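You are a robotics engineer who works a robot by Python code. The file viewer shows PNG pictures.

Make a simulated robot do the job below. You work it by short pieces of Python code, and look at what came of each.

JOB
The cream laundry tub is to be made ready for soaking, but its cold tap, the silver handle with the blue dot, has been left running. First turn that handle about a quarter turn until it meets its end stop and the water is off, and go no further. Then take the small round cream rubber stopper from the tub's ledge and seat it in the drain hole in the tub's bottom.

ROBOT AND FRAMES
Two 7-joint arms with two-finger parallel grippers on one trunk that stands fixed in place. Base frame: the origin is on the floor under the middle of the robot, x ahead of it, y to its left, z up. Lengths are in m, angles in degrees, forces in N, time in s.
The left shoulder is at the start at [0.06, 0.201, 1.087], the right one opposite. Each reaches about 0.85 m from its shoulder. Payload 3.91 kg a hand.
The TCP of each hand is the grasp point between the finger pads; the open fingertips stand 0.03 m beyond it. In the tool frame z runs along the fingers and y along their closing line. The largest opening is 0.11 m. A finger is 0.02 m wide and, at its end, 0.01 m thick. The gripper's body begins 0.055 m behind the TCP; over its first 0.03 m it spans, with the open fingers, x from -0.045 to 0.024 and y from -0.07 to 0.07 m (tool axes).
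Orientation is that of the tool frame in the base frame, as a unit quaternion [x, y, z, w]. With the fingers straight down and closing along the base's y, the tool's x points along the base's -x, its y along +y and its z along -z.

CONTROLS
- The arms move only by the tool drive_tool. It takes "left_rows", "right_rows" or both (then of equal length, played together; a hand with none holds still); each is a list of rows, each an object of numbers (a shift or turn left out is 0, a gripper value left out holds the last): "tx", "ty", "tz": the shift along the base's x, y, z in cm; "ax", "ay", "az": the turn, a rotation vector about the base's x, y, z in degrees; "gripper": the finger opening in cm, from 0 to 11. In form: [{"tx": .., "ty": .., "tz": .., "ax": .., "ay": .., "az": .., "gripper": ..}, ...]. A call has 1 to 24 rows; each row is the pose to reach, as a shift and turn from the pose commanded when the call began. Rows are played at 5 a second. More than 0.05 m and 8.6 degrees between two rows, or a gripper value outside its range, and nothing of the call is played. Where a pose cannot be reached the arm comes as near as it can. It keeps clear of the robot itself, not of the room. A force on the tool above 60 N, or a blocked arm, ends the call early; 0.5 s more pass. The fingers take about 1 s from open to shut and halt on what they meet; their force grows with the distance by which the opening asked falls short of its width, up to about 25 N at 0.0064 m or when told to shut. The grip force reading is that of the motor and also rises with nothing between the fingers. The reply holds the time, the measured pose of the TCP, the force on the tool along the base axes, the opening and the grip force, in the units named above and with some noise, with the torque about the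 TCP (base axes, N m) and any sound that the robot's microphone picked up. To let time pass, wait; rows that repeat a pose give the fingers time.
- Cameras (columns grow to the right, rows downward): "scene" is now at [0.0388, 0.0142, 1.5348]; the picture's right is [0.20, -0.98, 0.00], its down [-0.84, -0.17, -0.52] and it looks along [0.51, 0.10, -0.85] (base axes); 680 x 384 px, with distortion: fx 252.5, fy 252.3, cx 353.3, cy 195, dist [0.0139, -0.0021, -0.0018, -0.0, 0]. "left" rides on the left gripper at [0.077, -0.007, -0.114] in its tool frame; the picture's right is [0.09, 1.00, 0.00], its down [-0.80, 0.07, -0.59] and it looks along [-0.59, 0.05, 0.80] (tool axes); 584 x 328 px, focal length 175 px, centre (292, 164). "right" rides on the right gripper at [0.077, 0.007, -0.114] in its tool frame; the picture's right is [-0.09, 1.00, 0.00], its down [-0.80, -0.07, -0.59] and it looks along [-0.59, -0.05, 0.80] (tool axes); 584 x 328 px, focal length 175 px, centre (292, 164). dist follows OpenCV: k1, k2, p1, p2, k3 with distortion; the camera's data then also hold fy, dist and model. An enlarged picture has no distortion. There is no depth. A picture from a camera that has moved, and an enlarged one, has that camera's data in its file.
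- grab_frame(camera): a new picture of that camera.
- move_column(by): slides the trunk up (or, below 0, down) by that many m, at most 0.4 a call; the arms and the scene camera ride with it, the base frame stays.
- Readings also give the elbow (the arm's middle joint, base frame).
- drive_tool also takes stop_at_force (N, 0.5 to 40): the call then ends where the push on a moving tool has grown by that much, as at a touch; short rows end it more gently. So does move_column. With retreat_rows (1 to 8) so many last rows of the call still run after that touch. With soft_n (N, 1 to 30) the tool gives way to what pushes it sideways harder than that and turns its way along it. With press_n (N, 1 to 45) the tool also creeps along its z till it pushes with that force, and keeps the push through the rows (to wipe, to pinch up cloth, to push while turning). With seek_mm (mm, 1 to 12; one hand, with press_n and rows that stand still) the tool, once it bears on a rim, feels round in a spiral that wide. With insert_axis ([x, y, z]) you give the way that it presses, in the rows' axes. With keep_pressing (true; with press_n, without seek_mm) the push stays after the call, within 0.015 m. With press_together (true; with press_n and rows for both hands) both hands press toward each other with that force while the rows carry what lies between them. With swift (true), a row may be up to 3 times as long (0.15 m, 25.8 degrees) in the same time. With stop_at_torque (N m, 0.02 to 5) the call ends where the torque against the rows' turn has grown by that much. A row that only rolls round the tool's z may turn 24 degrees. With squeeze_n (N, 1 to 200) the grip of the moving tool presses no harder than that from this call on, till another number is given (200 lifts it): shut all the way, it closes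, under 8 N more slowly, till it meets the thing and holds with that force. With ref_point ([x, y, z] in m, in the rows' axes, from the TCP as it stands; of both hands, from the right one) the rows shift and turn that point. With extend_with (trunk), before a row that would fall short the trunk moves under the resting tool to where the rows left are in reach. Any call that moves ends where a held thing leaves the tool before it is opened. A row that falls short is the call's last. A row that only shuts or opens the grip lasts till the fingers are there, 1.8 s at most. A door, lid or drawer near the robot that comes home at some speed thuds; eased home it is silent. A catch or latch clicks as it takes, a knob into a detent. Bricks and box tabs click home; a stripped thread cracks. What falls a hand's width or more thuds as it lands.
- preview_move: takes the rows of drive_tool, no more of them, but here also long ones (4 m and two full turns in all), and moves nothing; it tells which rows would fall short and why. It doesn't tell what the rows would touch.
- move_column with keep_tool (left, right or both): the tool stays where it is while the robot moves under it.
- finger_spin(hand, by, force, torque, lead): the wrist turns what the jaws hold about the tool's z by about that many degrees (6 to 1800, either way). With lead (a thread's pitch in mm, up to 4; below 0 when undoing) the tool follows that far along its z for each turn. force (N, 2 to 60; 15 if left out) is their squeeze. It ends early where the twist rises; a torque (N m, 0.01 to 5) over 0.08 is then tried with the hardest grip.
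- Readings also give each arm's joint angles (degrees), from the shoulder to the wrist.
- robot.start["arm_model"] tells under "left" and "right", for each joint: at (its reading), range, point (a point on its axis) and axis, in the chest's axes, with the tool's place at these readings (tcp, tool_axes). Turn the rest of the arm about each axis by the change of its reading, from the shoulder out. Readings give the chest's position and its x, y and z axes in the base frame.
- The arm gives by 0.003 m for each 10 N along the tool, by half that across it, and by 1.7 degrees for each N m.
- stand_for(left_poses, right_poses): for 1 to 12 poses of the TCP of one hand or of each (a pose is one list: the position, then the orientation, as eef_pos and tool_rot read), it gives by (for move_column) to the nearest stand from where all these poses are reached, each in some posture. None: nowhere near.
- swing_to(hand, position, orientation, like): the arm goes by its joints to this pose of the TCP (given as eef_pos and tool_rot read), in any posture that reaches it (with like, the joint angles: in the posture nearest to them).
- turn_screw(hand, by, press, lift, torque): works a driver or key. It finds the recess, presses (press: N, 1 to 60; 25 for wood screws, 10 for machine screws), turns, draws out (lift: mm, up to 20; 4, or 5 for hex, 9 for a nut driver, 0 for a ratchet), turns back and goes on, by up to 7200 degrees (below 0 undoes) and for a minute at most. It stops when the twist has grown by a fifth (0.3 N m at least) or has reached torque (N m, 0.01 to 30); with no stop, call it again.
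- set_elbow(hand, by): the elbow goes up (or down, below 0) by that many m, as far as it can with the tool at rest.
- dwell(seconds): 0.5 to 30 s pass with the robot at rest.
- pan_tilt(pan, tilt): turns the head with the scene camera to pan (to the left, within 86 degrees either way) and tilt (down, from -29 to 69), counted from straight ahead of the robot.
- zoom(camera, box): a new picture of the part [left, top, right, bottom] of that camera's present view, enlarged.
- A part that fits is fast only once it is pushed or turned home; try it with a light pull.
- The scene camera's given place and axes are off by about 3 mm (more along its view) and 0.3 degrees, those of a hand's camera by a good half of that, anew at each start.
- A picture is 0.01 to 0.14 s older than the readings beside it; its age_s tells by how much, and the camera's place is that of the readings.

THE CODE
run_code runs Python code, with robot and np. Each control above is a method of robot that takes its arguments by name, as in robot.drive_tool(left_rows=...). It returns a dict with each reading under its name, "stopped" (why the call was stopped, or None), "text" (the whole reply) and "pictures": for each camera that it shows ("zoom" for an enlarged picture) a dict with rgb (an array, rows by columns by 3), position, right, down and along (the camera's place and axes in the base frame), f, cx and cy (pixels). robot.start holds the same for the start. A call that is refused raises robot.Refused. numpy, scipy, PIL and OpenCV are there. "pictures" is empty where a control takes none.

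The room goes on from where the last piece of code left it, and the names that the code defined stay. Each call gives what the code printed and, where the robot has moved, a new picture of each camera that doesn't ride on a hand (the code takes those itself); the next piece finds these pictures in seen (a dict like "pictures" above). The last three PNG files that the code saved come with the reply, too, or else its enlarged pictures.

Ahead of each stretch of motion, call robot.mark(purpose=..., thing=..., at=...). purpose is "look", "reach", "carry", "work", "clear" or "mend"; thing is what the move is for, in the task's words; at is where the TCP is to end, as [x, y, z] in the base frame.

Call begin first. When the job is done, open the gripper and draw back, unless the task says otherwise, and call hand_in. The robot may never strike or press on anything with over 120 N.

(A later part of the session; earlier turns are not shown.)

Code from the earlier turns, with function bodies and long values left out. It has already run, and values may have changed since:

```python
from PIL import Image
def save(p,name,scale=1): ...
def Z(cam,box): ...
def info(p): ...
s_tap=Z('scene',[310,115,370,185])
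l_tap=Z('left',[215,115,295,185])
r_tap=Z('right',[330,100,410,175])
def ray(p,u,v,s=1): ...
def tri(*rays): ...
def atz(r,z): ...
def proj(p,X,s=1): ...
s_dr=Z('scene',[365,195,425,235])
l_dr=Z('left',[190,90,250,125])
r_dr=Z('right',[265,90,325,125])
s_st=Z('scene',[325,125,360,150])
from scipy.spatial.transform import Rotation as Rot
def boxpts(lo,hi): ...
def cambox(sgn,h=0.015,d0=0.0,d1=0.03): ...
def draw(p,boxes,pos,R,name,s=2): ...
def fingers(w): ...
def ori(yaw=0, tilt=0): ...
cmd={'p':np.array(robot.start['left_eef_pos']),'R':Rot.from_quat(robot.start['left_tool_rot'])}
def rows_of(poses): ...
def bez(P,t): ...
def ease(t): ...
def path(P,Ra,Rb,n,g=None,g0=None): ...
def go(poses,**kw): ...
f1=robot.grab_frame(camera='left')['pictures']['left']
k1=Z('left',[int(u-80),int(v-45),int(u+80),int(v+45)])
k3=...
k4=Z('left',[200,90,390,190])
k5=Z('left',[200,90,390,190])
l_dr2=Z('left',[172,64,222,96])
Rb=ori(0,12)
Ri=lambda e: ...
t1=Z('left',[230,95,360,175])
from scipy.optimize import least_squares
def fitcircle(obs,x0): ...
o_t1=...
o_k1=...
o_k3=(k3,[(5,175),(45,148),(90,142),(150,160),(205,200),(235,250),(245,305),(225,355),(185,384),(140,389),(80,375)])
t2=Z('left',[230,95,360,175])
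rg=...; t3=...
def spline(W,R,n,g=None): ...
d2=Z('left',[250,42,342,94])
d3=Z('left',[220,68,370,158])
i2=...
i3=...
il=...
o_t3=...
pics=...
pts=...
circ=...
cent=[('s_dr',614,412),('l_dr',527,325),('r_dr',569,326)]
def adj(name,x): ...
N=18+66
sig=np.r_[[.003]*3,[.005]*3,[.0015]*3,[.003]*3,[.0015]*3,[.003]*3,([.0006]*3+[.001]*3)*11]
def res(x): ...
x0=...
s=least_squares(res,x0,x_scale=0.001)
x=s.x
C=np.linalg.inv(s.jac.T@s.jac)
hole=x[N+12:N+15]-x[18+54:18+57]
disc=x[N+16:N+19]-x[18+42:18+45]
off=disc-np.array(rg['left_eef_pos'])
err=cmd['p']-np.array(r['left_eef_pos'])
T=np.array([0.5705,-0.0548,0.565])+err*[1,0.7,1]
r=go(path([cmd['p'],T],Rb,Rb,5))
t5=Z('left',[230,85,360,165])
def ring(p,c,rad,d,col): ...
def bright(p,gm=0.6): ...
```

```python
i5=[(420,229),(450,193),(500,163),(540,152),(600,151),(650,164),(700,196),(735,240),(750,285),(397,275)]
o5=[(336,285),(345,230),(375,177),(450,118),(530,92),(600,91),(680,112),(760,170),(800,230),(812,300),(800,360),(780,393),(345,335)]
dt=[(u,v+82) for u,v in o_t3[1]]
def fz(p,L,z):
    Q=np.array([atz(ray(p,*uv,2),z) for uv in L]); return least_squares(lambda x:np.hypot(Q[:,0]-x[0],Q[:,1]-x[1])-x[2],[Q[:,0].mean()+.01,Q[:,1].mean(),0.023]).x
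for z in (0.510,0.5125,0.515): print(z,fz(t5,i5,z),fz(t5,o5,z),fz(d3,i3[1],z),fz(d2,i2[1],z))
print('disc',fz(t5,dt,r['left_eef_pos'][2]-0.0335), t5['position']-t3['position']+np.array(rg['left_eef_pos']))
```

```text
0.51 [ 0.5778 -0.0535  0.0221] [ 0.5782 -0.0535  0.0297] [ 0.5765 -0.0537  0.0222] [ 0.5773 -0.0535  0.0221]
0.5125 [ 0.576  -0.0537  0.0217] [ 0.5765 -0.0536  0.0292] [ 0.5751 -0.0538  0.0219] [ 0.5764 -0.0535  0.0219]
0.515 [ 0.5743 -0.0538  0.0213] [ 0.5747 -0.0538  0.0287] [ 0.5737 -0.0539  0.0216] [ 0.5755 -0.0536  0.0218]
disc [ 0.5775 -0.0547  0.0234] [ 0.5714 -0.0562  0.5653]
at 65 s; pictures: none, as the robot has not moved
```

```python
p0=cmd['p'].copy()
P=[(p0+[0.0002,0.0011,-dz],Rb,None) for dz in (0.002,0.0045,0.007,0.009,0.011,0.0125,0.014,0.0155,0.017,0.0185,0.02,0.0215,0.023,0.0245)]
r=go(P,stop_at_force=5)
t6=Z('left',[230,85,360,165]); bright(t6).save('a.png')
```

```text
time: 69.3
left_eef_pos: [0.5695, -0.0546, 0.5573]
left_tool_rot: [-0.003, 0.995, 0.0, 0.104]
left_contact_force: [-1.4, -1.0, -0.3]
left_moment: [-0.06, 0.1, 0.0]
left_grip_width: 0.005
left_grip_force: 25.4
left_joint angles: [-19.1, 94.8, 0.4, 55.1, -45.5, 33.2, 56.5]
left_elbow: [0.3758, 0.0883, 0.9909]
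right_eef_pos: [0.3742, -0.0498, 1.1156]
right_tool_rot: [0.0, 1.0, 0.0, 0.0]
right_contact_force: [0.1, -0.3, -0.8]
right_moment: [0.01, 0.0, 0.02]
right_grip_width: 0.1099
right_grip_force: 0.0
right_joint angles: [-40.4, 17.1, -0.9, 83.7, -15.1, 92.3, 40.7]
right_elbow: [0.1364, -0.2548, 1.3096]
left joints allow a turn about the tool's z of: [240.0, -160.0]
trunk travel left (down, up): [-0.427, 0.163]
chest position: [0.0025, -0.0003, 0.9836]
chest axes: [[1.0, -0.0001, -0.0021], [0.0001, 1.0, 0.0006], [0.0021, -0.0006, 1.0]]
head pan, tilt: [11.3, 58.4]
stopped in row 6 (left hand): the force on the tool changed by as much as was asked; the commanded pose now lies on the row's line, as far along as the tool got
rot [  0.3493 -11.934   -0.0365]
at 69 s; pictures: scene, a.png
```

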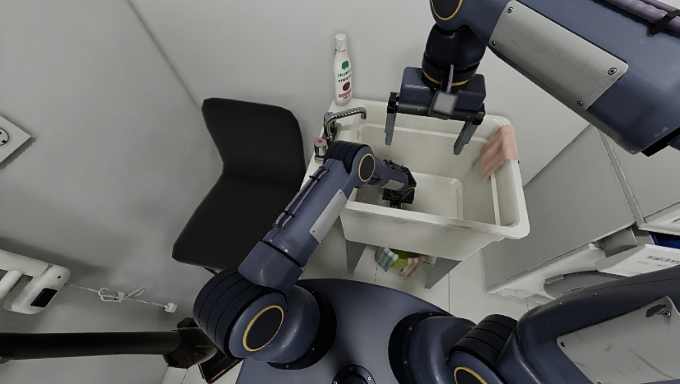

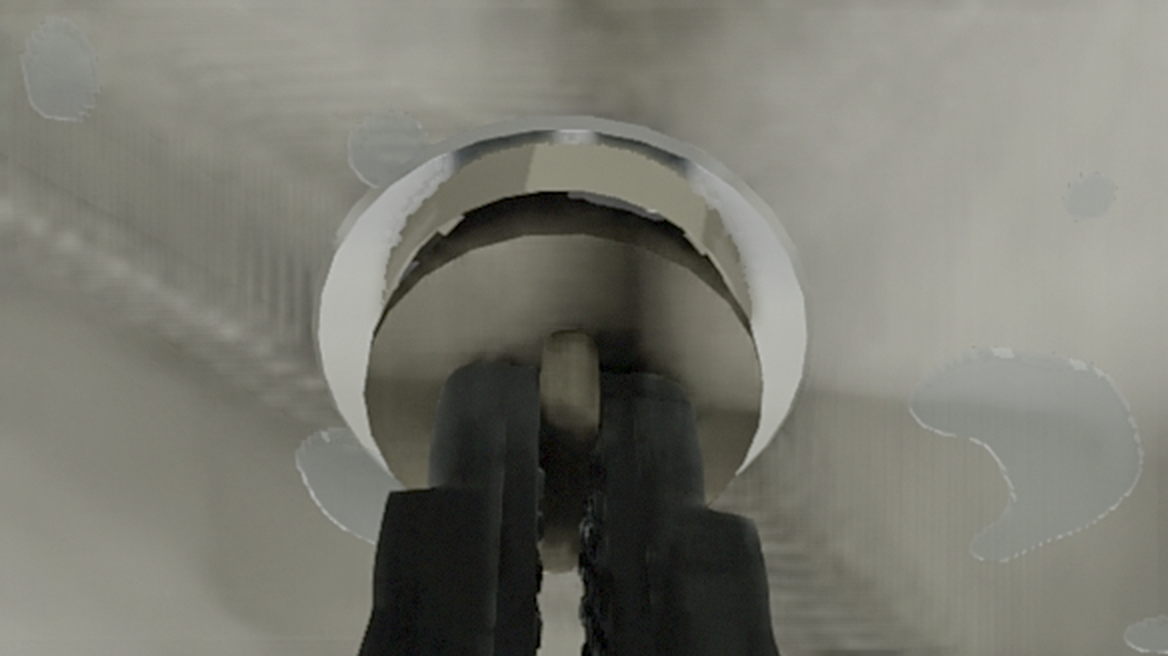

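```python
o6=[(318,330),(323,290),(340,245),(385,192),(450,152),(530,131),(600,131),(680,155),(745,202),(790,262),(806,325),(797,390),(770,440),(742,472),(328,385),(350,428),(385,468)]
tcp6=t6['position']-t3['position']+np.array(rg['left_eef_pos']); print('tcp',tcp6)
for z in (0.508,0.510,0.5125): print(z,fz(t6,o6,z))
for dz in (0.032,0.0335,0.035): print('disc',tcp6[2]-dz,fz(t6,dt,tcp6[2]-dz))
ob=[(t3,[(570,105),(500,117),(640,122),(690,160),(450,150)]),(t1,[(575,17),(510,28),(630,32),(680,68),(470,50)]),(k3,[(115,141),(170,157),(220,203),(241,250)]),(k1,[(250,156),(305,170),(355,217)])]
for z in (0.846,0.844,0.842,0.840):
    print(z,[round(float(np.mean([np.hypot(*(atz(ray(p,*uv,2),z)[:2]-fz(p,top,0.8565)[:2])) for uv in L])),4) for (p,L),top in zip(ob,[o_t3[1],o_t1[1],o_k3[1],o_k1[1]])])
t7=Z('left',[262,96,326,132]); bright(t7,0.45).save('a.png')
fr=robot.grab_frame(camera='right')['pictures']['right']; u,v=proj(fr,[0.576,-0.054,0.52]); print(u,v)
rr=Z('right',[int(u-24),int(v-14),int(u+24),int(v+14)]); bright(rr).save('b.png'); save(fr,'c.png',2)
```

```text
tcp [ 0.5708 -0.0545  0.5583]
0.508 [ 0.5798 -0.0532  0.0302]
0.51 [ 0.5783 -0.0533  0.0298]
0.5125 [ 0.5765 -0.0534  0.0293]
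disc 0.5263 [ 0.5738 -0.0535  0.0227]
disc 0.5248 [ 0.575  -0.0534  0.023 ]
disc 0.5233 [ 0.5762 -0.0534  0.0233]
0.846 [0.0217, 0.0211, 0.0202, 0.0204]
0.844 [0.0207, 0.0202, 0.0193, 0.0198]
0.842 [0.0197, 0.0194, 0.0185, 0.0192]
0.84 [0.0187, 0.0185, 0.0177, 0.0187]
295.17292572619425 117.14102887449971
at 72 s; pictures: a.png, b.png, c.png
```

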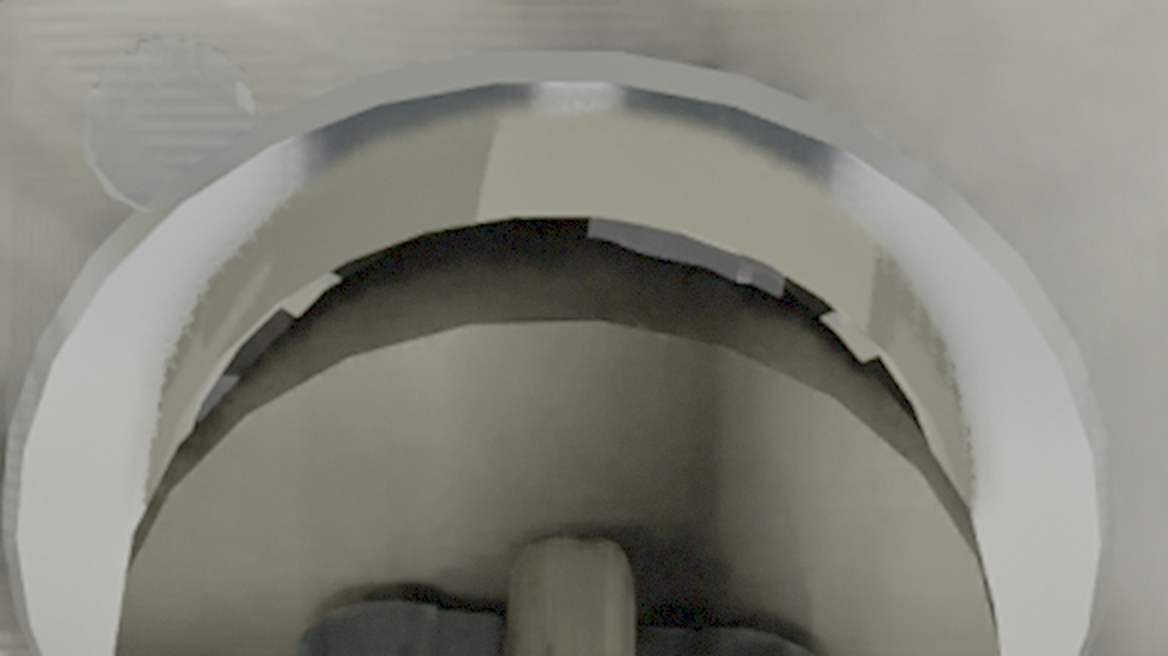

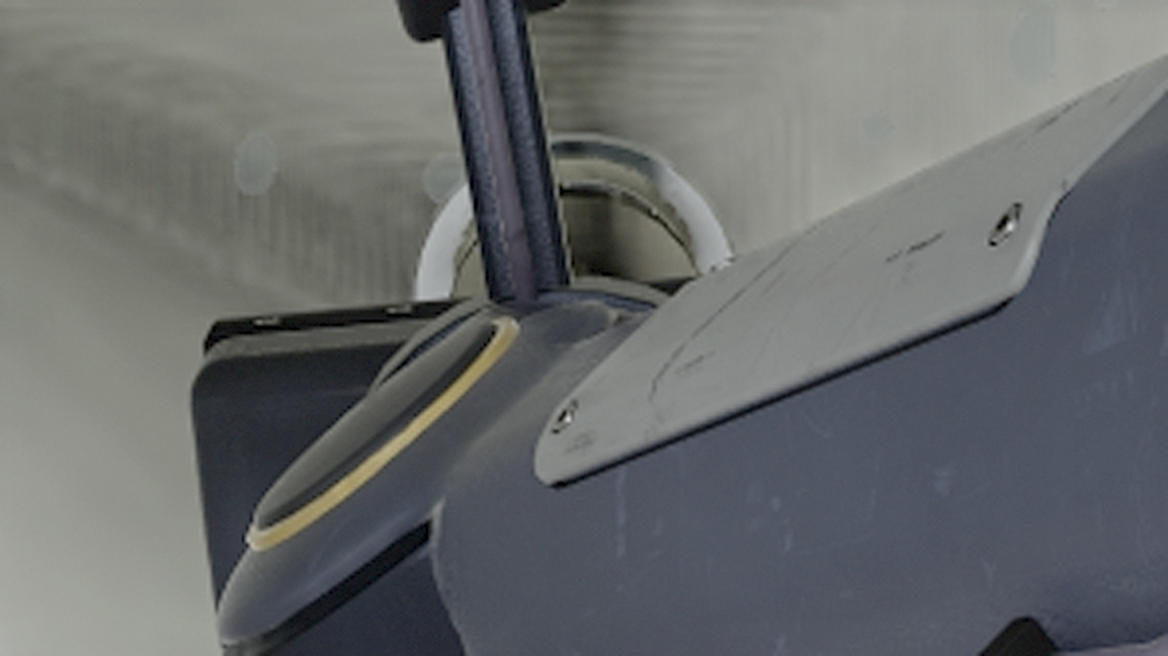

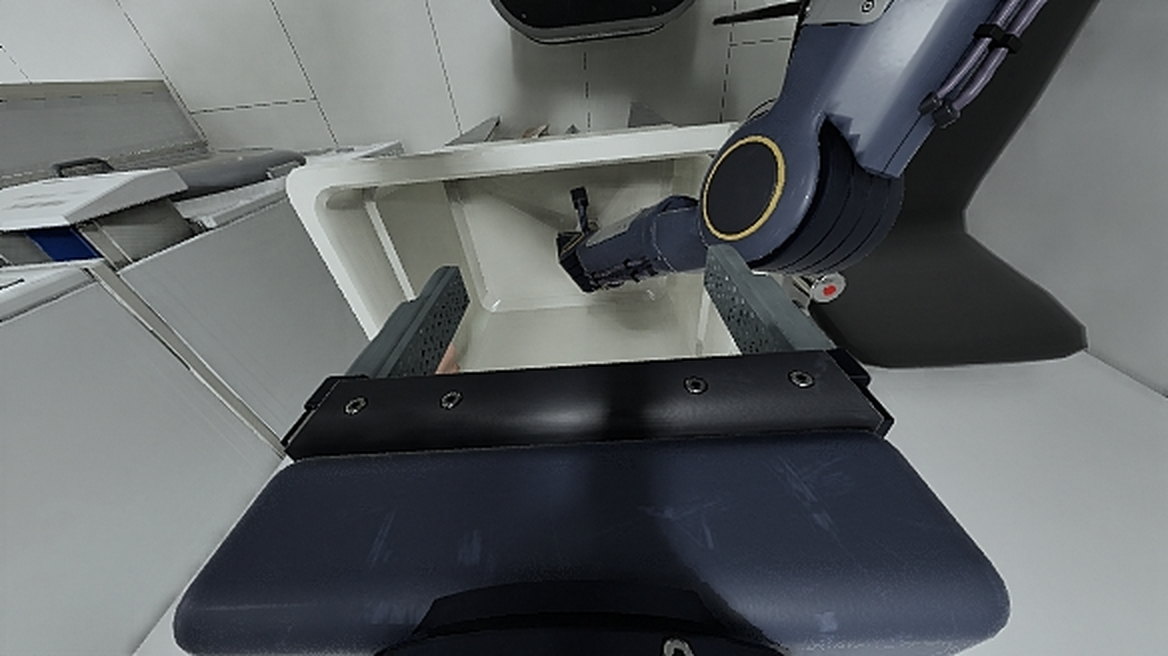

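```python
robot.mark(purpose='work',thing='cream rubber stopper into the drain hole',at=[0.5700,-0.0548,0.549])
try:
    r=robot.drive_tool(left_rows=[dict(tx=-0.04,ty=-0.03)]*7,press_n=12,insert_axis=[0,0,-1]); print(r['text'])
    t8=Z('left',[230,85,360,165]); bright(t8).save('a.png')
    print('tcp',t8['position']-t3['position']+np.array(rg['left_eef_pos']))
except robot.Refused as e: print('refused',e)
```

```text
time: 74.1
left_eef_pos: [0.5689, -0.0544, 0.5557]
left_tool_rot: [-0.003, 0.995, 0.0, 0.105]
left_contact_force: [-4.6, 0.2, 10.9]
left_mean force: [-4.82, 1.34, 11.27]
left_moment: [0.0, 0.14, 0.02]
left_grip_width: 0.005
left_grip_force: 24.5
left_joint angles: [-19.1, 95.3, 0.3, 54.6, -45.5, 33.3, 56.5]
left_elbow: [0.379, 0.0871, 0.9912]
right_eef_pos: [0.3739, -0.0497, 1.1156]
right_tool_rot: [0.0, 1.0, 0.0, 0.0]
right_contact_force: [0.0, 0.1, -0.4]
right_mean force: [-0.27, 0.07, 0.05]
right_moment: [-0.01, 0.03, 0.03]
right_grip_width: 0.1099
right_grip_force: 0.0
right_joint angles: [-40.4, 17.2, -0.9, 83.6, -15.1, 92.2, 40.6]
right_elbow: [0.136, -0.2513, 1.3121]
left joints allow a turn about the tool's z of: [240.0, -160.0]
trunk travel left (down, up): [-0.427, 0.163]
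chest position: [0.0012, -0.0018, 0.9843]
chest axes: [[1.0, 0.0, -0.0011], [0.0, 1.0, 0.0004], [0.0011, -0.0004, 1.0]]
head pan, tilt: [11.3, 58.4]
tcp [ 0.5709 -0.0554  0.557 ]
at 74 s; pictures: scene, a.png
```

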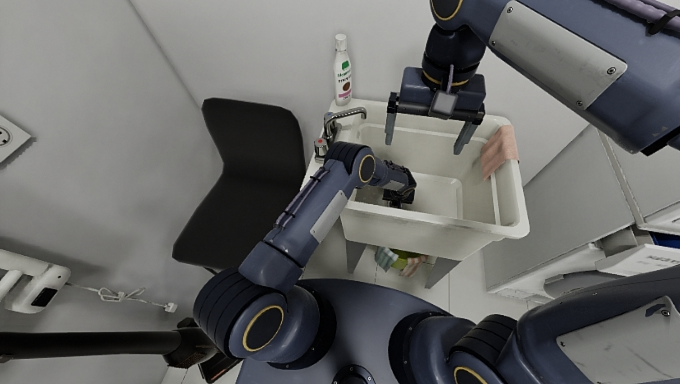

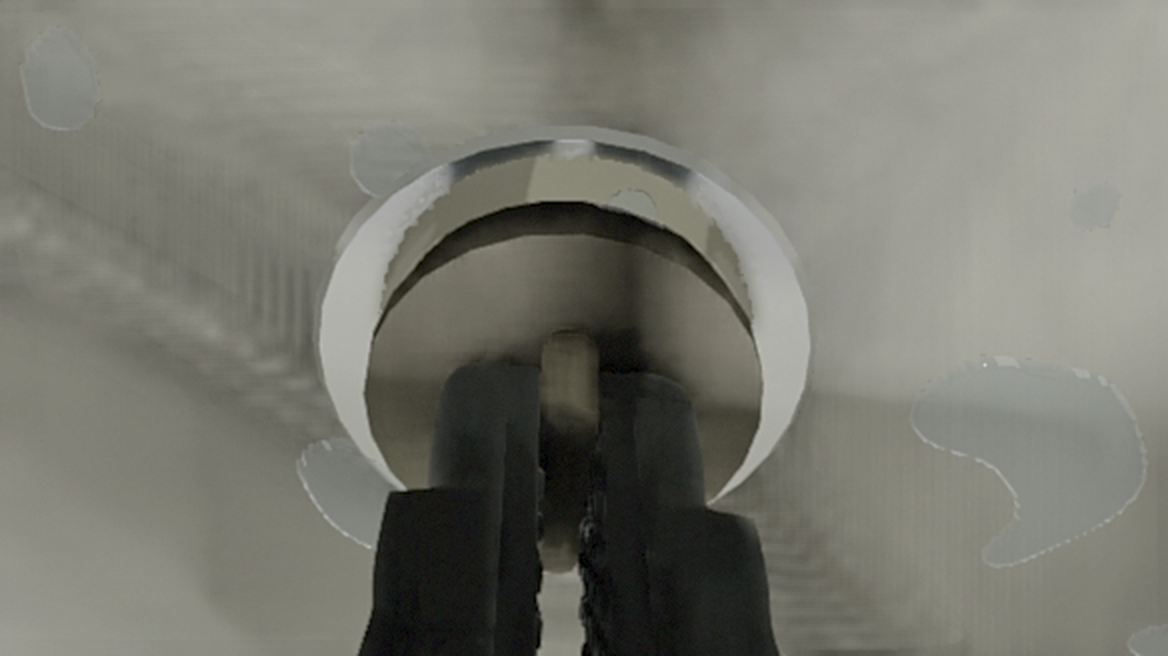

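```python
t9=Z('left',[258,96,330,150]); bright(t9,0.5).save('a.png')
rr2=Z('right',[271,103,319,131]); bright(rr2).save('b.png')
o8=[(320,340),(324,300),(341,255),(385,202),(450,163),(530,142),(600,142),(690,170),(747,212),(793,272),(810,335),(801,400),(773,450),(735,488),(329,395),(352,440),(390,482)]
tcp8=t8['position']-t3['position']+np.array(rg['left_eef_pos'])
for z in (0.510,0.5125,0.515): print(z,fz(t8,o8,z))
for dz in (0.032,0.0335,0.035): print('disc',tcp8[2]-dz,fz(t8,dt,tcp8[2]-dz))
# ledge height from its outer edge and the bottle foot
for z in (0.850,0.846,0.842,0.838):
    print(z,'bottle foot',atz(ray(t1,620,401,2),z),atz(ray(t2,635,519,2),z),atz(ray(k1,122,368,2),z),atz(ray(s_st,655,120,2),z))
```

```text
0.51 [ 0.5792 -0.0537  0.0299]
0.5125 [ 0.5773 -0.0539  0.0293]
0.515 [ 0.5754 -0.054   0.0288]
disc 0.5249999999999999 [ 0.5741 -0.0543  0.0228]
disc 0.5235 [ 0.5753 -0.0542  0.023 ]
disc 0.5219999999999999 [ 0.5765 -0.0541  0.0233]
0.85 bottle foot [0.7335 0.1983 0.85  ] [0.7305 0.2002 0.85  ] [0.7352 0.1997 0.85  ] [0.7294 0.1966 0.85  ]
0.846 bottle foot [0.7371 0.1988 0.846 ] [0.7347 0.2008 0.846 ] [0.7373 0.2009 0.846 ] [0.7335 0.1976 0.846 ]
0.842 bottle foot [0.7407 0.1993 0.842 ] [0.7389 0.2014 0.842 ] [0.7394 0.202  0.842 ] [0.7375 0.1987 0.842 ]
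0.838 bottle foot [0.7443 0.1997 0.838 ] [0.7431 0.202  0.838 ] [0.7415 0.2032 0.838 ] [0.7415 0.1998 0.838 ]
at 77 s; pictures: a.png, b.png
```

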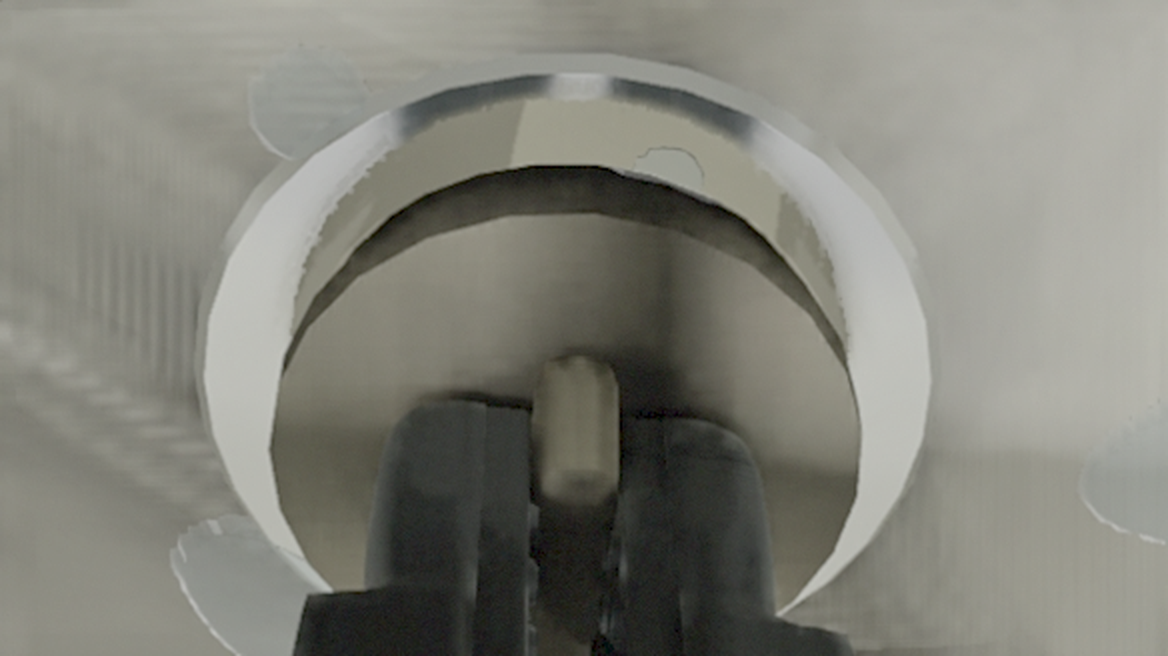

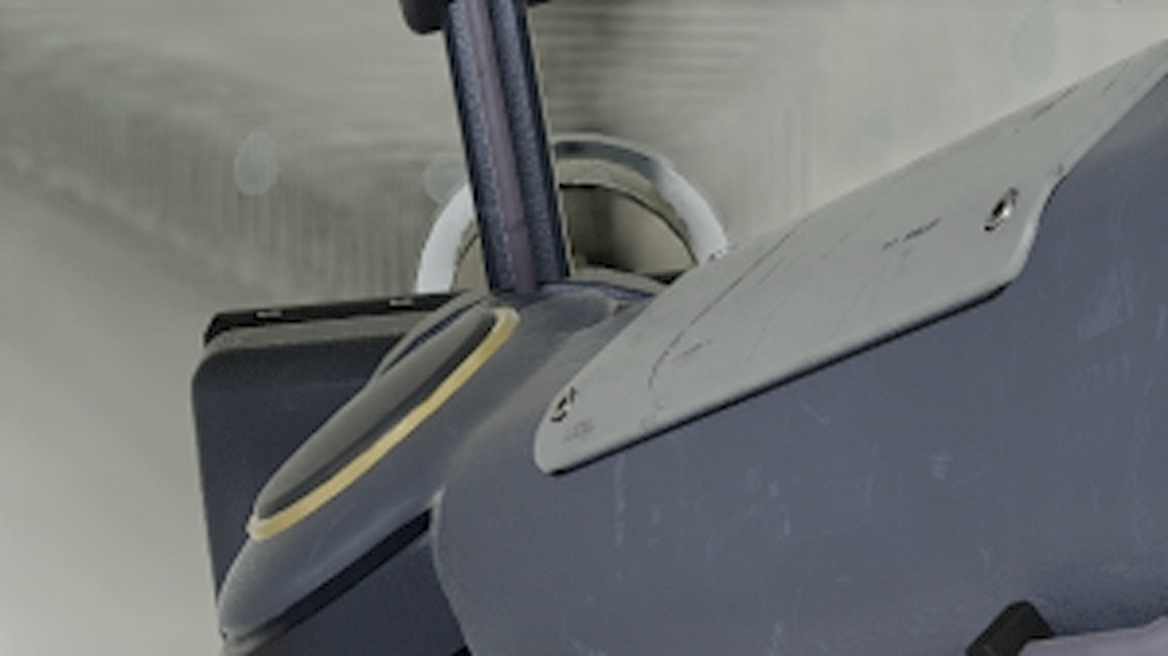

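```python
acc=np.mean([Z('right',[271,103,319,131])['rgb'].astype(float) for _ in range(2)],axis=0)
cr=acc[55:150,260:375]
Image.fromarray((255*(cr/255)**0.5).astype(np.uint8)).resize((1150,950),Image.BICUBIC).save('a.png')
print(np.round(acc[62:102,283:289].mean(axis=(1,2))))
print(np.round(acc[62:102,308:313].mean(axis=(1,2))))
print(info(rr2)); print(info(t9))
ring9=[(203,378),(210,310),(240,240),(300,172),(400,108),(470,86),(540,74),(610,74),(680,90),(750,118),(810,160),(865,215),(905,280),(928,345),(931,385),(922,450),(895,510),(850,565),(800,600),(212,450),(240,510),(285,562)]
disc9=[(271,445),(281,375),(315,318),(358,276),(425,235),(505,214),(595,212),(680,228),(750,260),(810,312),(848,372),(861,440),(855,505),(825,570),(790,606),(284,520),(310,570)]
in9=[(525,166),(600,167),(455,182),(390,218),(345,262),(750,225),(800,272),(835,330),(303,322)]
for z in (0.510,0.5125,0.515): print(z,fz(t9,ring9,z),fz(t9,in9,z))
for z in (0.522,0.5235,0.525): print(z,fz(t9,disc9,z))
```

```text
[49. 46. 39. 41. 57. 74. 86. 78. 47. 16. 11.  8.  7. 10. 12. 22. 28. 46.
 63. 77. 76. 76. 74. 71. 70. 67. 65. 67. 70. 45. 13.  2. 10. 17. 24. 28.
 27. 27. 28. 29.]
[58. 57. 57. 57. 54. 54. 58. 67. 77. 80. 70. 53. 37. 26. 29. 31. 30. 30.
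 28. 38. 51. 66. 72. 73. 70. 67. 64. 58. 53. 54. 58. 58. 54. 39. 24. 19.
 26. 36. 46. 48.]
{'position': array([ 0.2979, -0.0423,  1.2306]), 'right': array([ 0.0883,  0.9961, -0.0008]), 'down': array([ 0.8022, -0.0706,  0.5928]), 'along': array([ 0.5904, -0.053 , -0.8053]), 'f': np.float64(2050.5), 'cx': np.float64(256.9), 'cy': np.float64(714.6), 'age_s': np.float64(0.132), 'rgb': (328, 584, 3)}
{'position': array([ 0.4708, -0.0615,  0.6524]), 'right': array([-0.0908,  0.9957, -0.0177]), 'down': array([0.6601, 0.0735, 0.7477]), 'along': array([ 0.7457,  0.0563, -0.6639]), 'f': np.float64(1063.2), 'cx': np.float64(279.9), 'cy': np.float64(413.0), 'age_s': np.float64(0.104), 'rgb': (328, 584, 3)}
0.51 [ 0.5793 -0.0538  0.0299] [ 0.5792 -0.0535  0.0227]
0.5125 [ 0.5774 -0.0539  0.0294] [ 0.5773 -0.0536  0.0223]
0.515 [ 0.5755 -0.054   0.0289] [ 0.5754 -0.0538  0.0219]
0.522 [ 0.5758 -0.0538  0.0231]
0.5235 [ 0.5746 -0.0539  0.0228]
0.525 [ 0.5734 -0.054   0.0225]
at 80 s; pictures: a.png
```

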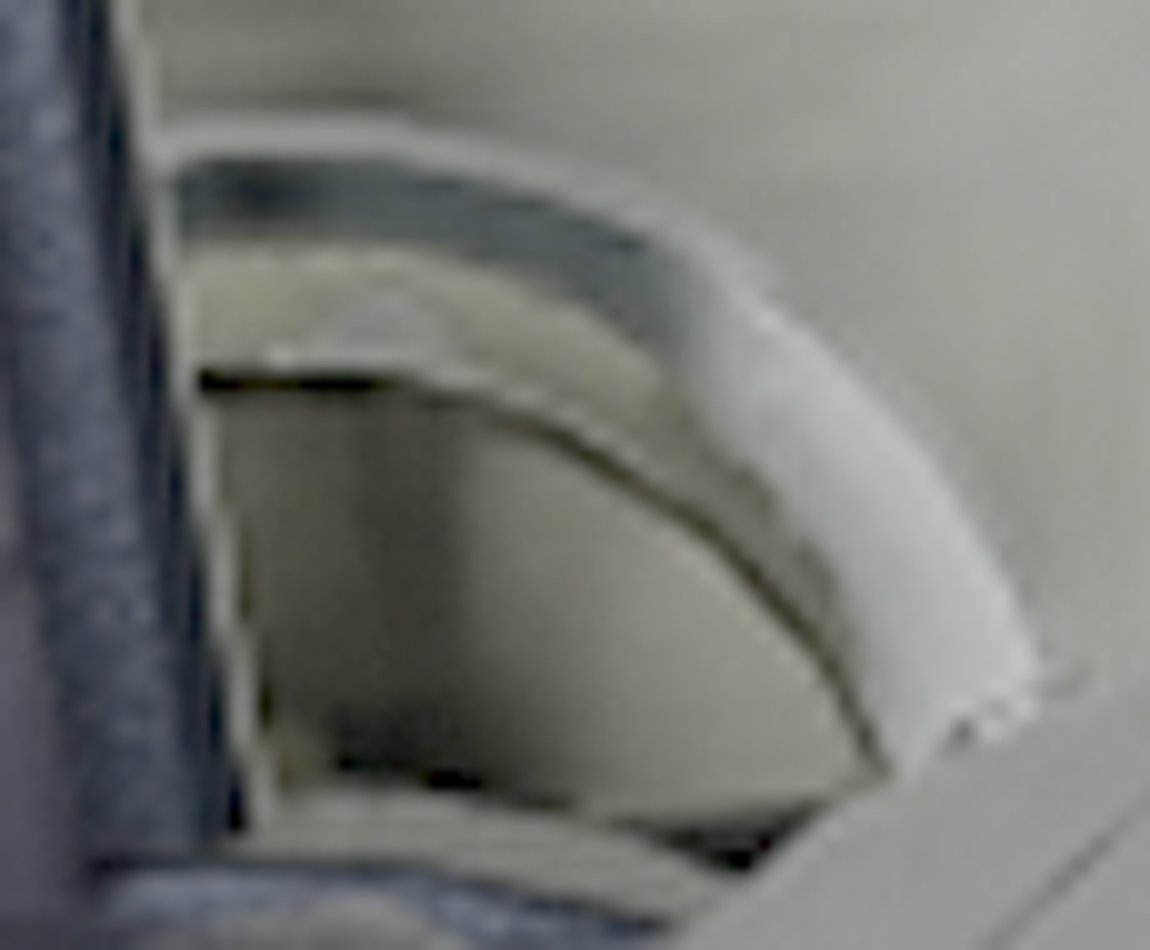

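```python
r=robot.drive_tool(left_rows=[dict(tx=-0.09,ty=0.01)]*7,press_n=24,insert_axis=[0,0,-1]); print(r['text'])
t10=Z('left',[258,96,330,150]); bright(t10,0.5).save('a.png')
print('tcp',t10['position']-t3['position']+np.array(rg['left_eef_pos']))
rr3=Z('right',[271,103,319,131]); bright(rr3).save('b.png')
```

```text
time: 84.1
left_eef_pos: [0.5688, -0.0545, 0.5553]
left_tool_rot: [-0.003, 0.994, 0.0, 0.106]
left_contact_force: [-7.1, 2.9, 25.1]
left_mean force: [-7.43, 2.62, 23.9]
left_moment: [0.1, 0.11, 0.0]
left_grip_width: 0.005
left_grip_force: 24.5
left_joint angles: [-19.2, 95.5, 0.1, 54.3, -45.5, 33.2, 56.7]
left_elbow: [0.3789, 0.0858, 0.9935]
right_eef_pos: [0.3732, -0.0483, 1.1169]
right_tool_rot: [0.0, 1.0, 0.0, 0.0]
right_contact_force: [0.7, -0.1, 0.2]
right_mean force: [-0.09, -0.01, -0.08]
right_moment: [-0.01, -0.01, 0.02]
right_grip_width: 0.1099
right_grip_force: 0.1
right_joint angles: [-40.3, 17.2, -0.9, 83.6, -15.1, 92.2, 40.6]
right_elbow: [0.136, -0.2513, 1.3121]
left joints allow a turn about the tool's z of: [240.0, -160.0]
trunk travel left (down, up): [-0.427, 0.163]
chest position: [-0.0004, 0.0007, 0.9831]
chest axes: [[1.0, 0.0, -0.0001], [0.0, 1.0, 0.0002], [0.0001, -0.0002, 1.0]]
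head pan, tilt: [11.3, 58.4]
tcp [ 0.5713 -0.0562  0.5554]
at 85 s; pictures: scene, a.png, b.png
```

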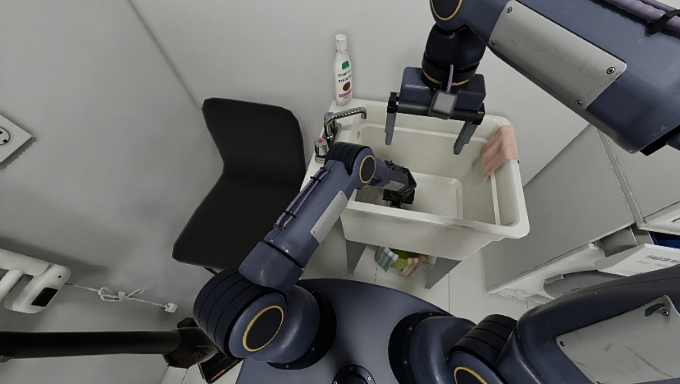

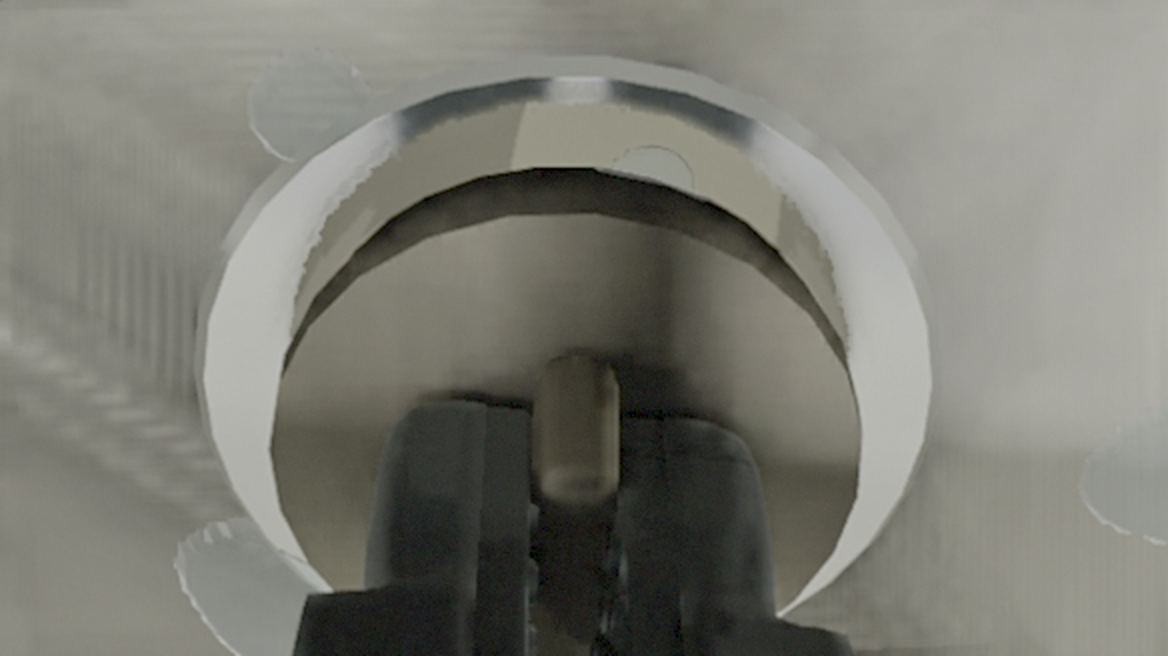

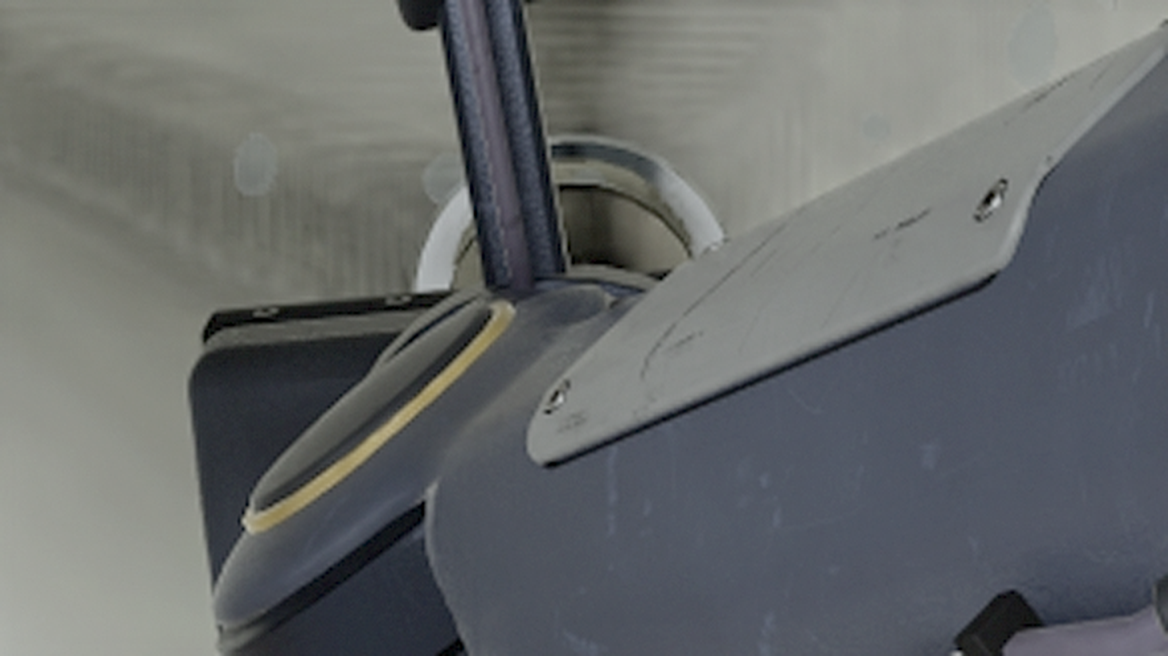

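```python
r=robot.grab_frame(camera='left'); print([k for k in r]); print(r['text'])
if 'left_contact_force' not in r:
    r=robot.dwell(seconds=0.5); print(r['text'])
```

```text
['stopped', 'text', 'taken', 'pictures']
taken
time: 87.7
left_eef_pos: [0.5688, -0.0545, 0.5553]
left_tool_rot: [-0.003, 0.994, 0.0, 0.106]
left_contact_force: [-5.7, 2.3, 24.7]
left_mean force: [-7.27, 3.06, 23.79]
left_moment: [0.09, 0.11, 0.03]
left_grip_width: 0.005
left_grip_force: 25.1
left_joint angles: [-19.2, 95.5, 0.1, 54.3, -45.5, 33.2, 56.7]
left_elbow: [0.3789, 0.0858, 0.9935]
right_eef_pos: [0.3733, -0.0483, 1.1169]
right_tool_rot: [0.0, 1.0, 0.0, 0.0]
right_contact_force: [1.0, 0.0, 0.1]
right_mean force: [-0.1, -0.02, -0.22]
right_moment: [0.02, 0.02, 0.0]
right_grip_width: 0.1099
right_grip_force: 0.2
right_joint angles: [-40.3, 17.2, -0.9, 83.5, -15.1, 92.3, 40.6]
right_elbow: [0.136, -0.2513, 1.3121]
trunk travel left (down, up): [-0.427, 0.163]
chest position: [-0.0003, 0.0007, 0.9831]
chest axes: [[1.0, 0.0, -0.0002], [0.0, 1.0, 0.0002], [0.0002, -0.0002, 1.0]]
head pan, tilt: [11.3, 58.4]
at 88 s; pictures: scene
```

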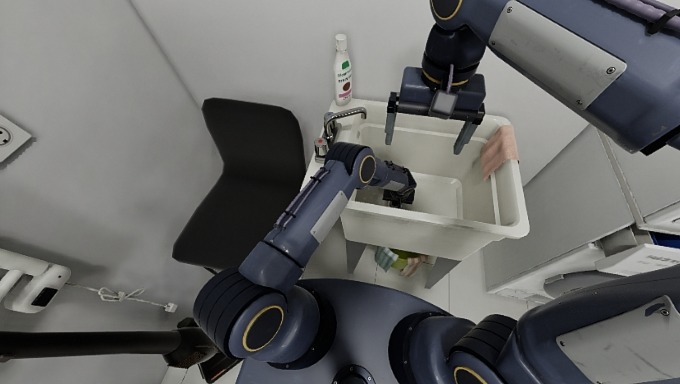

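```python
robot.mark(purpose='clear',thing='cream rubber stopper',at=[0.569,-0.0545,0.556])
r=robot.drive_tool(left_rows=[dict(tz=0.15,tx=-0.01),dict(tz=0.3,tx=-0.02,ty=0.01)]); print(r['left_eef_pos'],r['left_contact_force'],r['left_moment'],r['stopped'])
F=np.array(r['left_contact_force'])
if F[2]>5:
    k=max((24-F[2])/0.3,28); dz=float((F[2]-1.5)/k)
    r=robot.drive_tool(left_rows=[dict(tz=dz/2),dict(tz=dz,tx=-0.01)]); print(dz,r['left_eef_pos'],r['left_contact_force'],r['left_moment'],r['stopped'])
t11=Z('left',[258,96,330,150]); bright(t11,0.5).save('a.png')
```

```text
[0.5688, -0.0545, 0.5553] [-5.2, 2.0, 17.5] [0.08, 0.09, 0.06] None
0.5714285714285714 [0.5688, -0.0544, 0.5554] [-1.2, -0.2, 2.6] [0.0, -0.01, 0.01] None
at 89 s; pictures: scene, a.png
```

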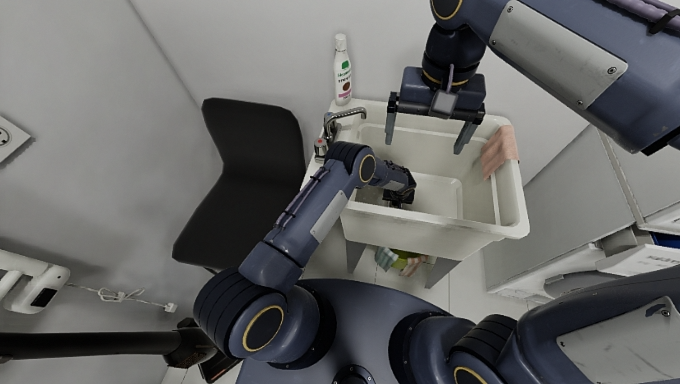

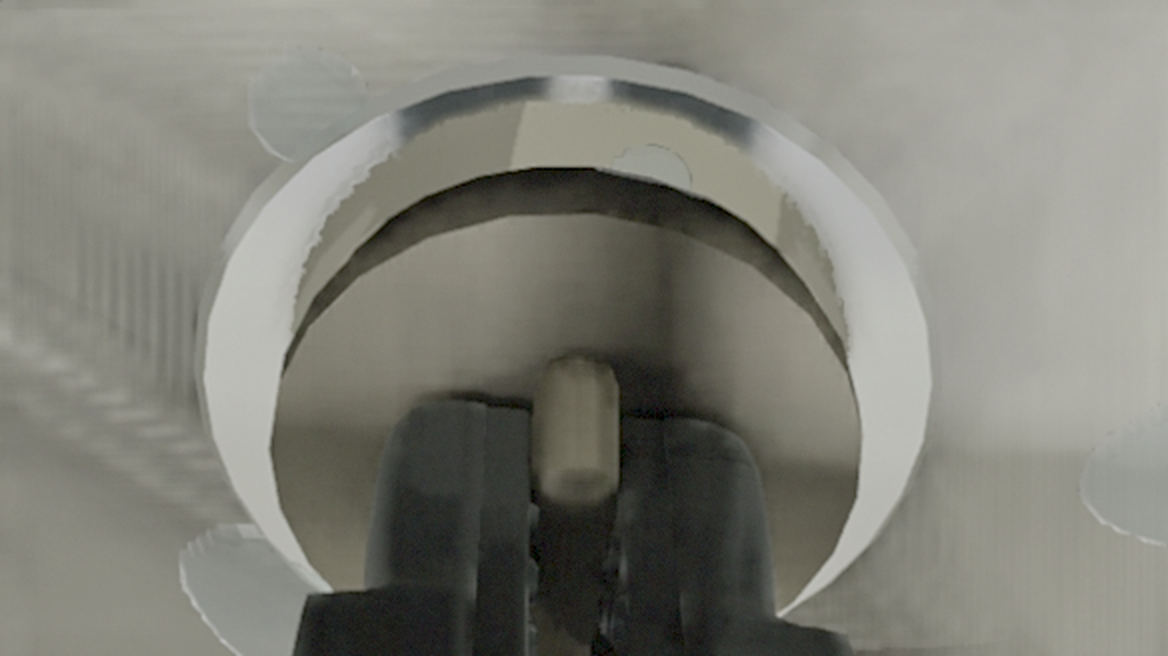

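```python
robot.mark(purpose='clear',thing='cream rubber stopper',at=[0.569,-0.0545,0.675])
r=robot.drive_tool(left_rows=[dict(gripper=2.4)]); print(r['left_eef_pos'],r['left_grip_width'],r['left_contact_force'])
t12=Z('left',[258,96,330,150]); bright(t12,0.5).save('a.png')
assert r['left_grip_width']>0.018
r=robot.drive_tool(left_rows=[dict(tz=12*ease(i/7),gripper=2.4+3.6*ease(i/7)) for i in range(1,8)]); print(r['text'])
fl=robot.grab_frame(camera='left')['pictures']['left']; u,v=proj(fl,[0.576,-0.054,0.52])
t13=Z('left',[int(u-44),int(v-26),int(u+44),int(v+26)]); bright(t13,0.7).save('b.png')
```

```text
[0.569, -0.0535, 0.5533] 0.0239 [0.4, -0.3, 0.2]
time: 92.7
left_eef_pos: [0.569, -0.0541, 0.6743]
left_tool_rot: [-0.002, 0.994, -0.001, 0.106]
left_contact_force: [0.2, 0.0, 1.4]
left_moment: [0.0, -0.02, 0.01]
left_grip_width: 0.061
left_grip_force: 0.1
left_joint angles: [-22.7, 78.2, 1.6, 67.7, -42.4, 38.0, 55.9]
left_elbow: [0.3664, 0.1076, 1.0925]
right_eef_pos: [0.3736, -0.05, 1.1149]
right_tool_rot: [0.0, 1.0, 0.0, 0.0]
right_contact_force: [-0.2, 0.6, 0.0]
right_moment: [-0.01, -0.02, -0.02]
right_grip_width: 0.1099
right_grip_force: 0.0
right_joint angles: [-40.4, 17.1, -0.9, 83.7, -15.1, 92.3, 40.7]
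right_elbow: [0.1338, -0.2525, 1.3087]
left joints allow a turn about the tool's z of: [240.0, -40.0]
trunk travel left (down, up): [-0.427, 0.163]
chest position: [0.0018, -0.0014, 0.984]
chest axes: [[1.0, 0.0, -0.0021], [0.0, 1.0, 0.0004], [0.0021, -0.0004, 1.0]]
head pan, tilt: [11.3, 58.4]
at 93 s; pictures: scene, a.png, b.png
```

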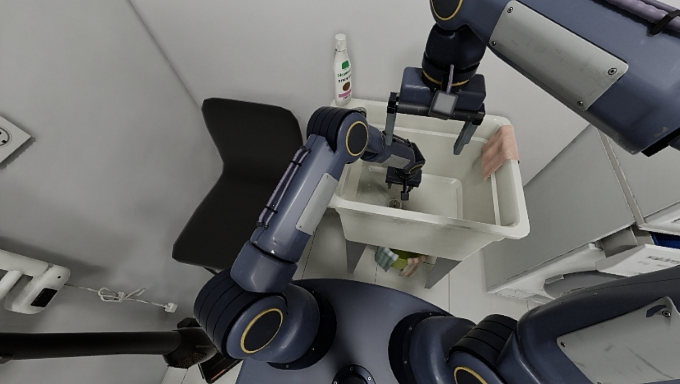

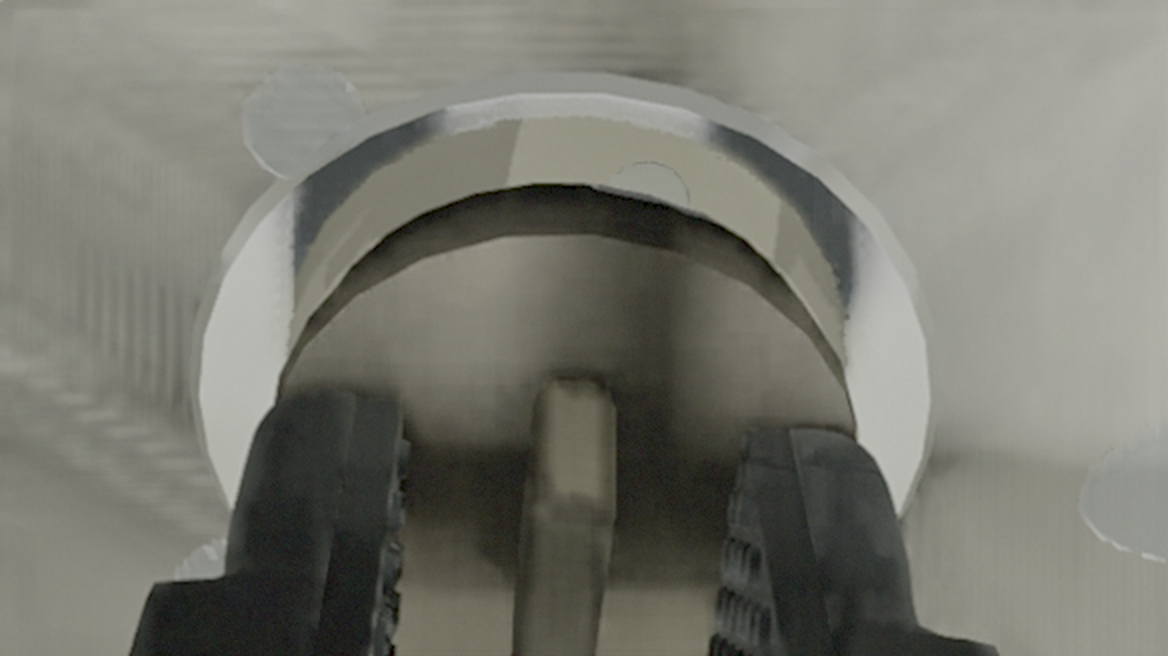

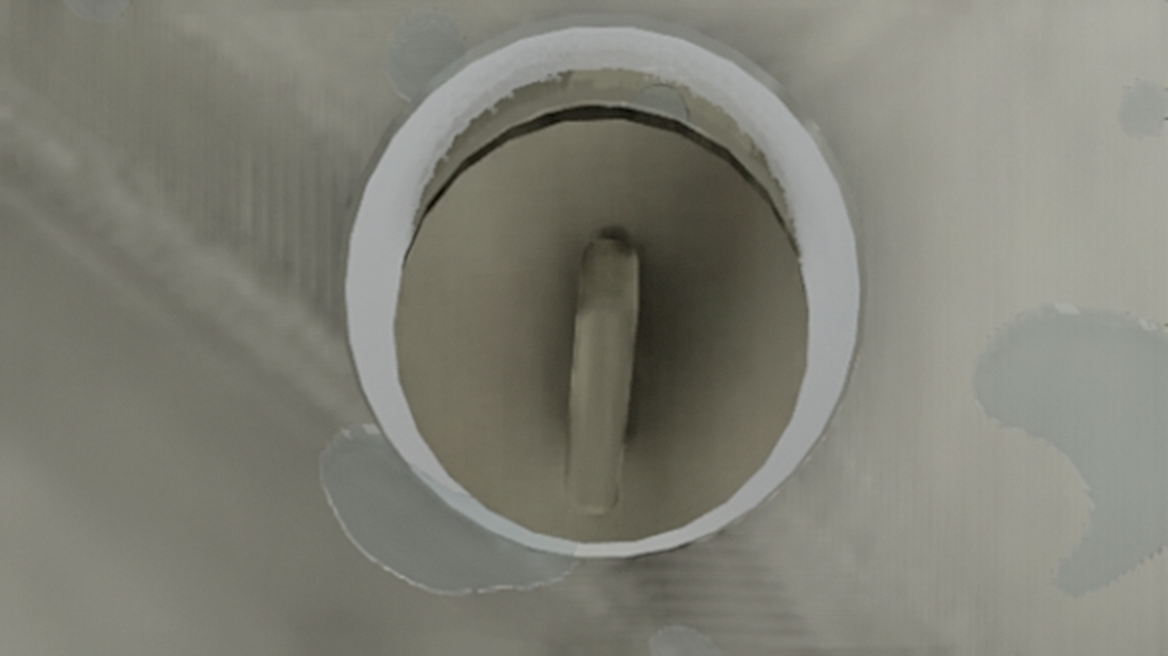

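```python
ring13=[(347,290),(351,245),(370,180),(410,118),(460,70),(520,40),(575,28),(635,28),(700,45),(765,85),(815,140),(848,215),(860,285),(853,355),(828,425),(785,483),(725,530),(660,553),(595,558),(530,547),(355,355),(378,420)]
disc13=[(394,325),(402,268),(425,216),(465,170),(513,139),(568,122),(620,119),(680,134),(730,163),(775,210),(800,265),(809,325),(805,375),(790,430),(765,470),(725,503),(680,530),(620,543),(565,540),(510,520),(465,488),(425,440),(401,385)]
ring12=[(200,395),(207,330),(235,262),(295,192),(385,130),(460,102),(520,94),(600,93),(680,108),(750,135),(810,175),(865,232),(905,295),(927,365),(930,410),(921,470),(208,465)]
disc12=[(280,395),(315,338),(358,298),(425,257),(505,237),(590,234),(680,251),(750,283),(810,335),(846,392)]
def nrm(a,b): 
    n=np.array([np.tan(a),np.tan(b),1]); return n/np.linalg.norm(n)
def onpl(rr,c,n):
    o,d=rr; return o+d*((c-o)@n)/(d@n)
Rr=0.0294; cs=[]
for p,L in ((t12,ring12),(t13,ring13)):
    s=least_squares(lambda x:[(np.linalg.norm(onpl(ray(p,*uv,2),x,nrm(0,0))-x)-Rr)*1e3 for uv in L],[.576,-.054,.512]); cs.append(s.x); print(s.x,np.abs(s.fun).max())
def rs(x):
    o=[]
    for (p,L),c in zip(((t12,disc12),(t13,disc13)),cs):
        cc=c+x[:3]; o+=[(np.linalg.norm(onpl(ray(p,*uv,2),cc,nrm(x[3],x[4]))-cc)-x[5])*1e3 for uv in L]
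    return o
s=least_squares(rs,[0,0,.008,0,0,.023]); print(s.x[:3]*1e3,np.degrees(s.x[3:5]),s.x[5],np.abs(s.fun).max())
sz=Z('scene',[375,190,415,216]); bright(sz,0.7).save('a.png')
rr4=Z('right',[271,103,319,131]); bright(rr4).save('b.png')
```

```text
[ 0.5776 -0.0548  0.5111] 0.34067205047549204
[ 0.5775 -0.0532  0.5103] 0.28577095426307597
[-0.1225  0.0795  8.1518] [-0.3176  0.1778] 0.02328117125715181 0.3365760333865313
at 96 s; pictures: a.png, b.png
```

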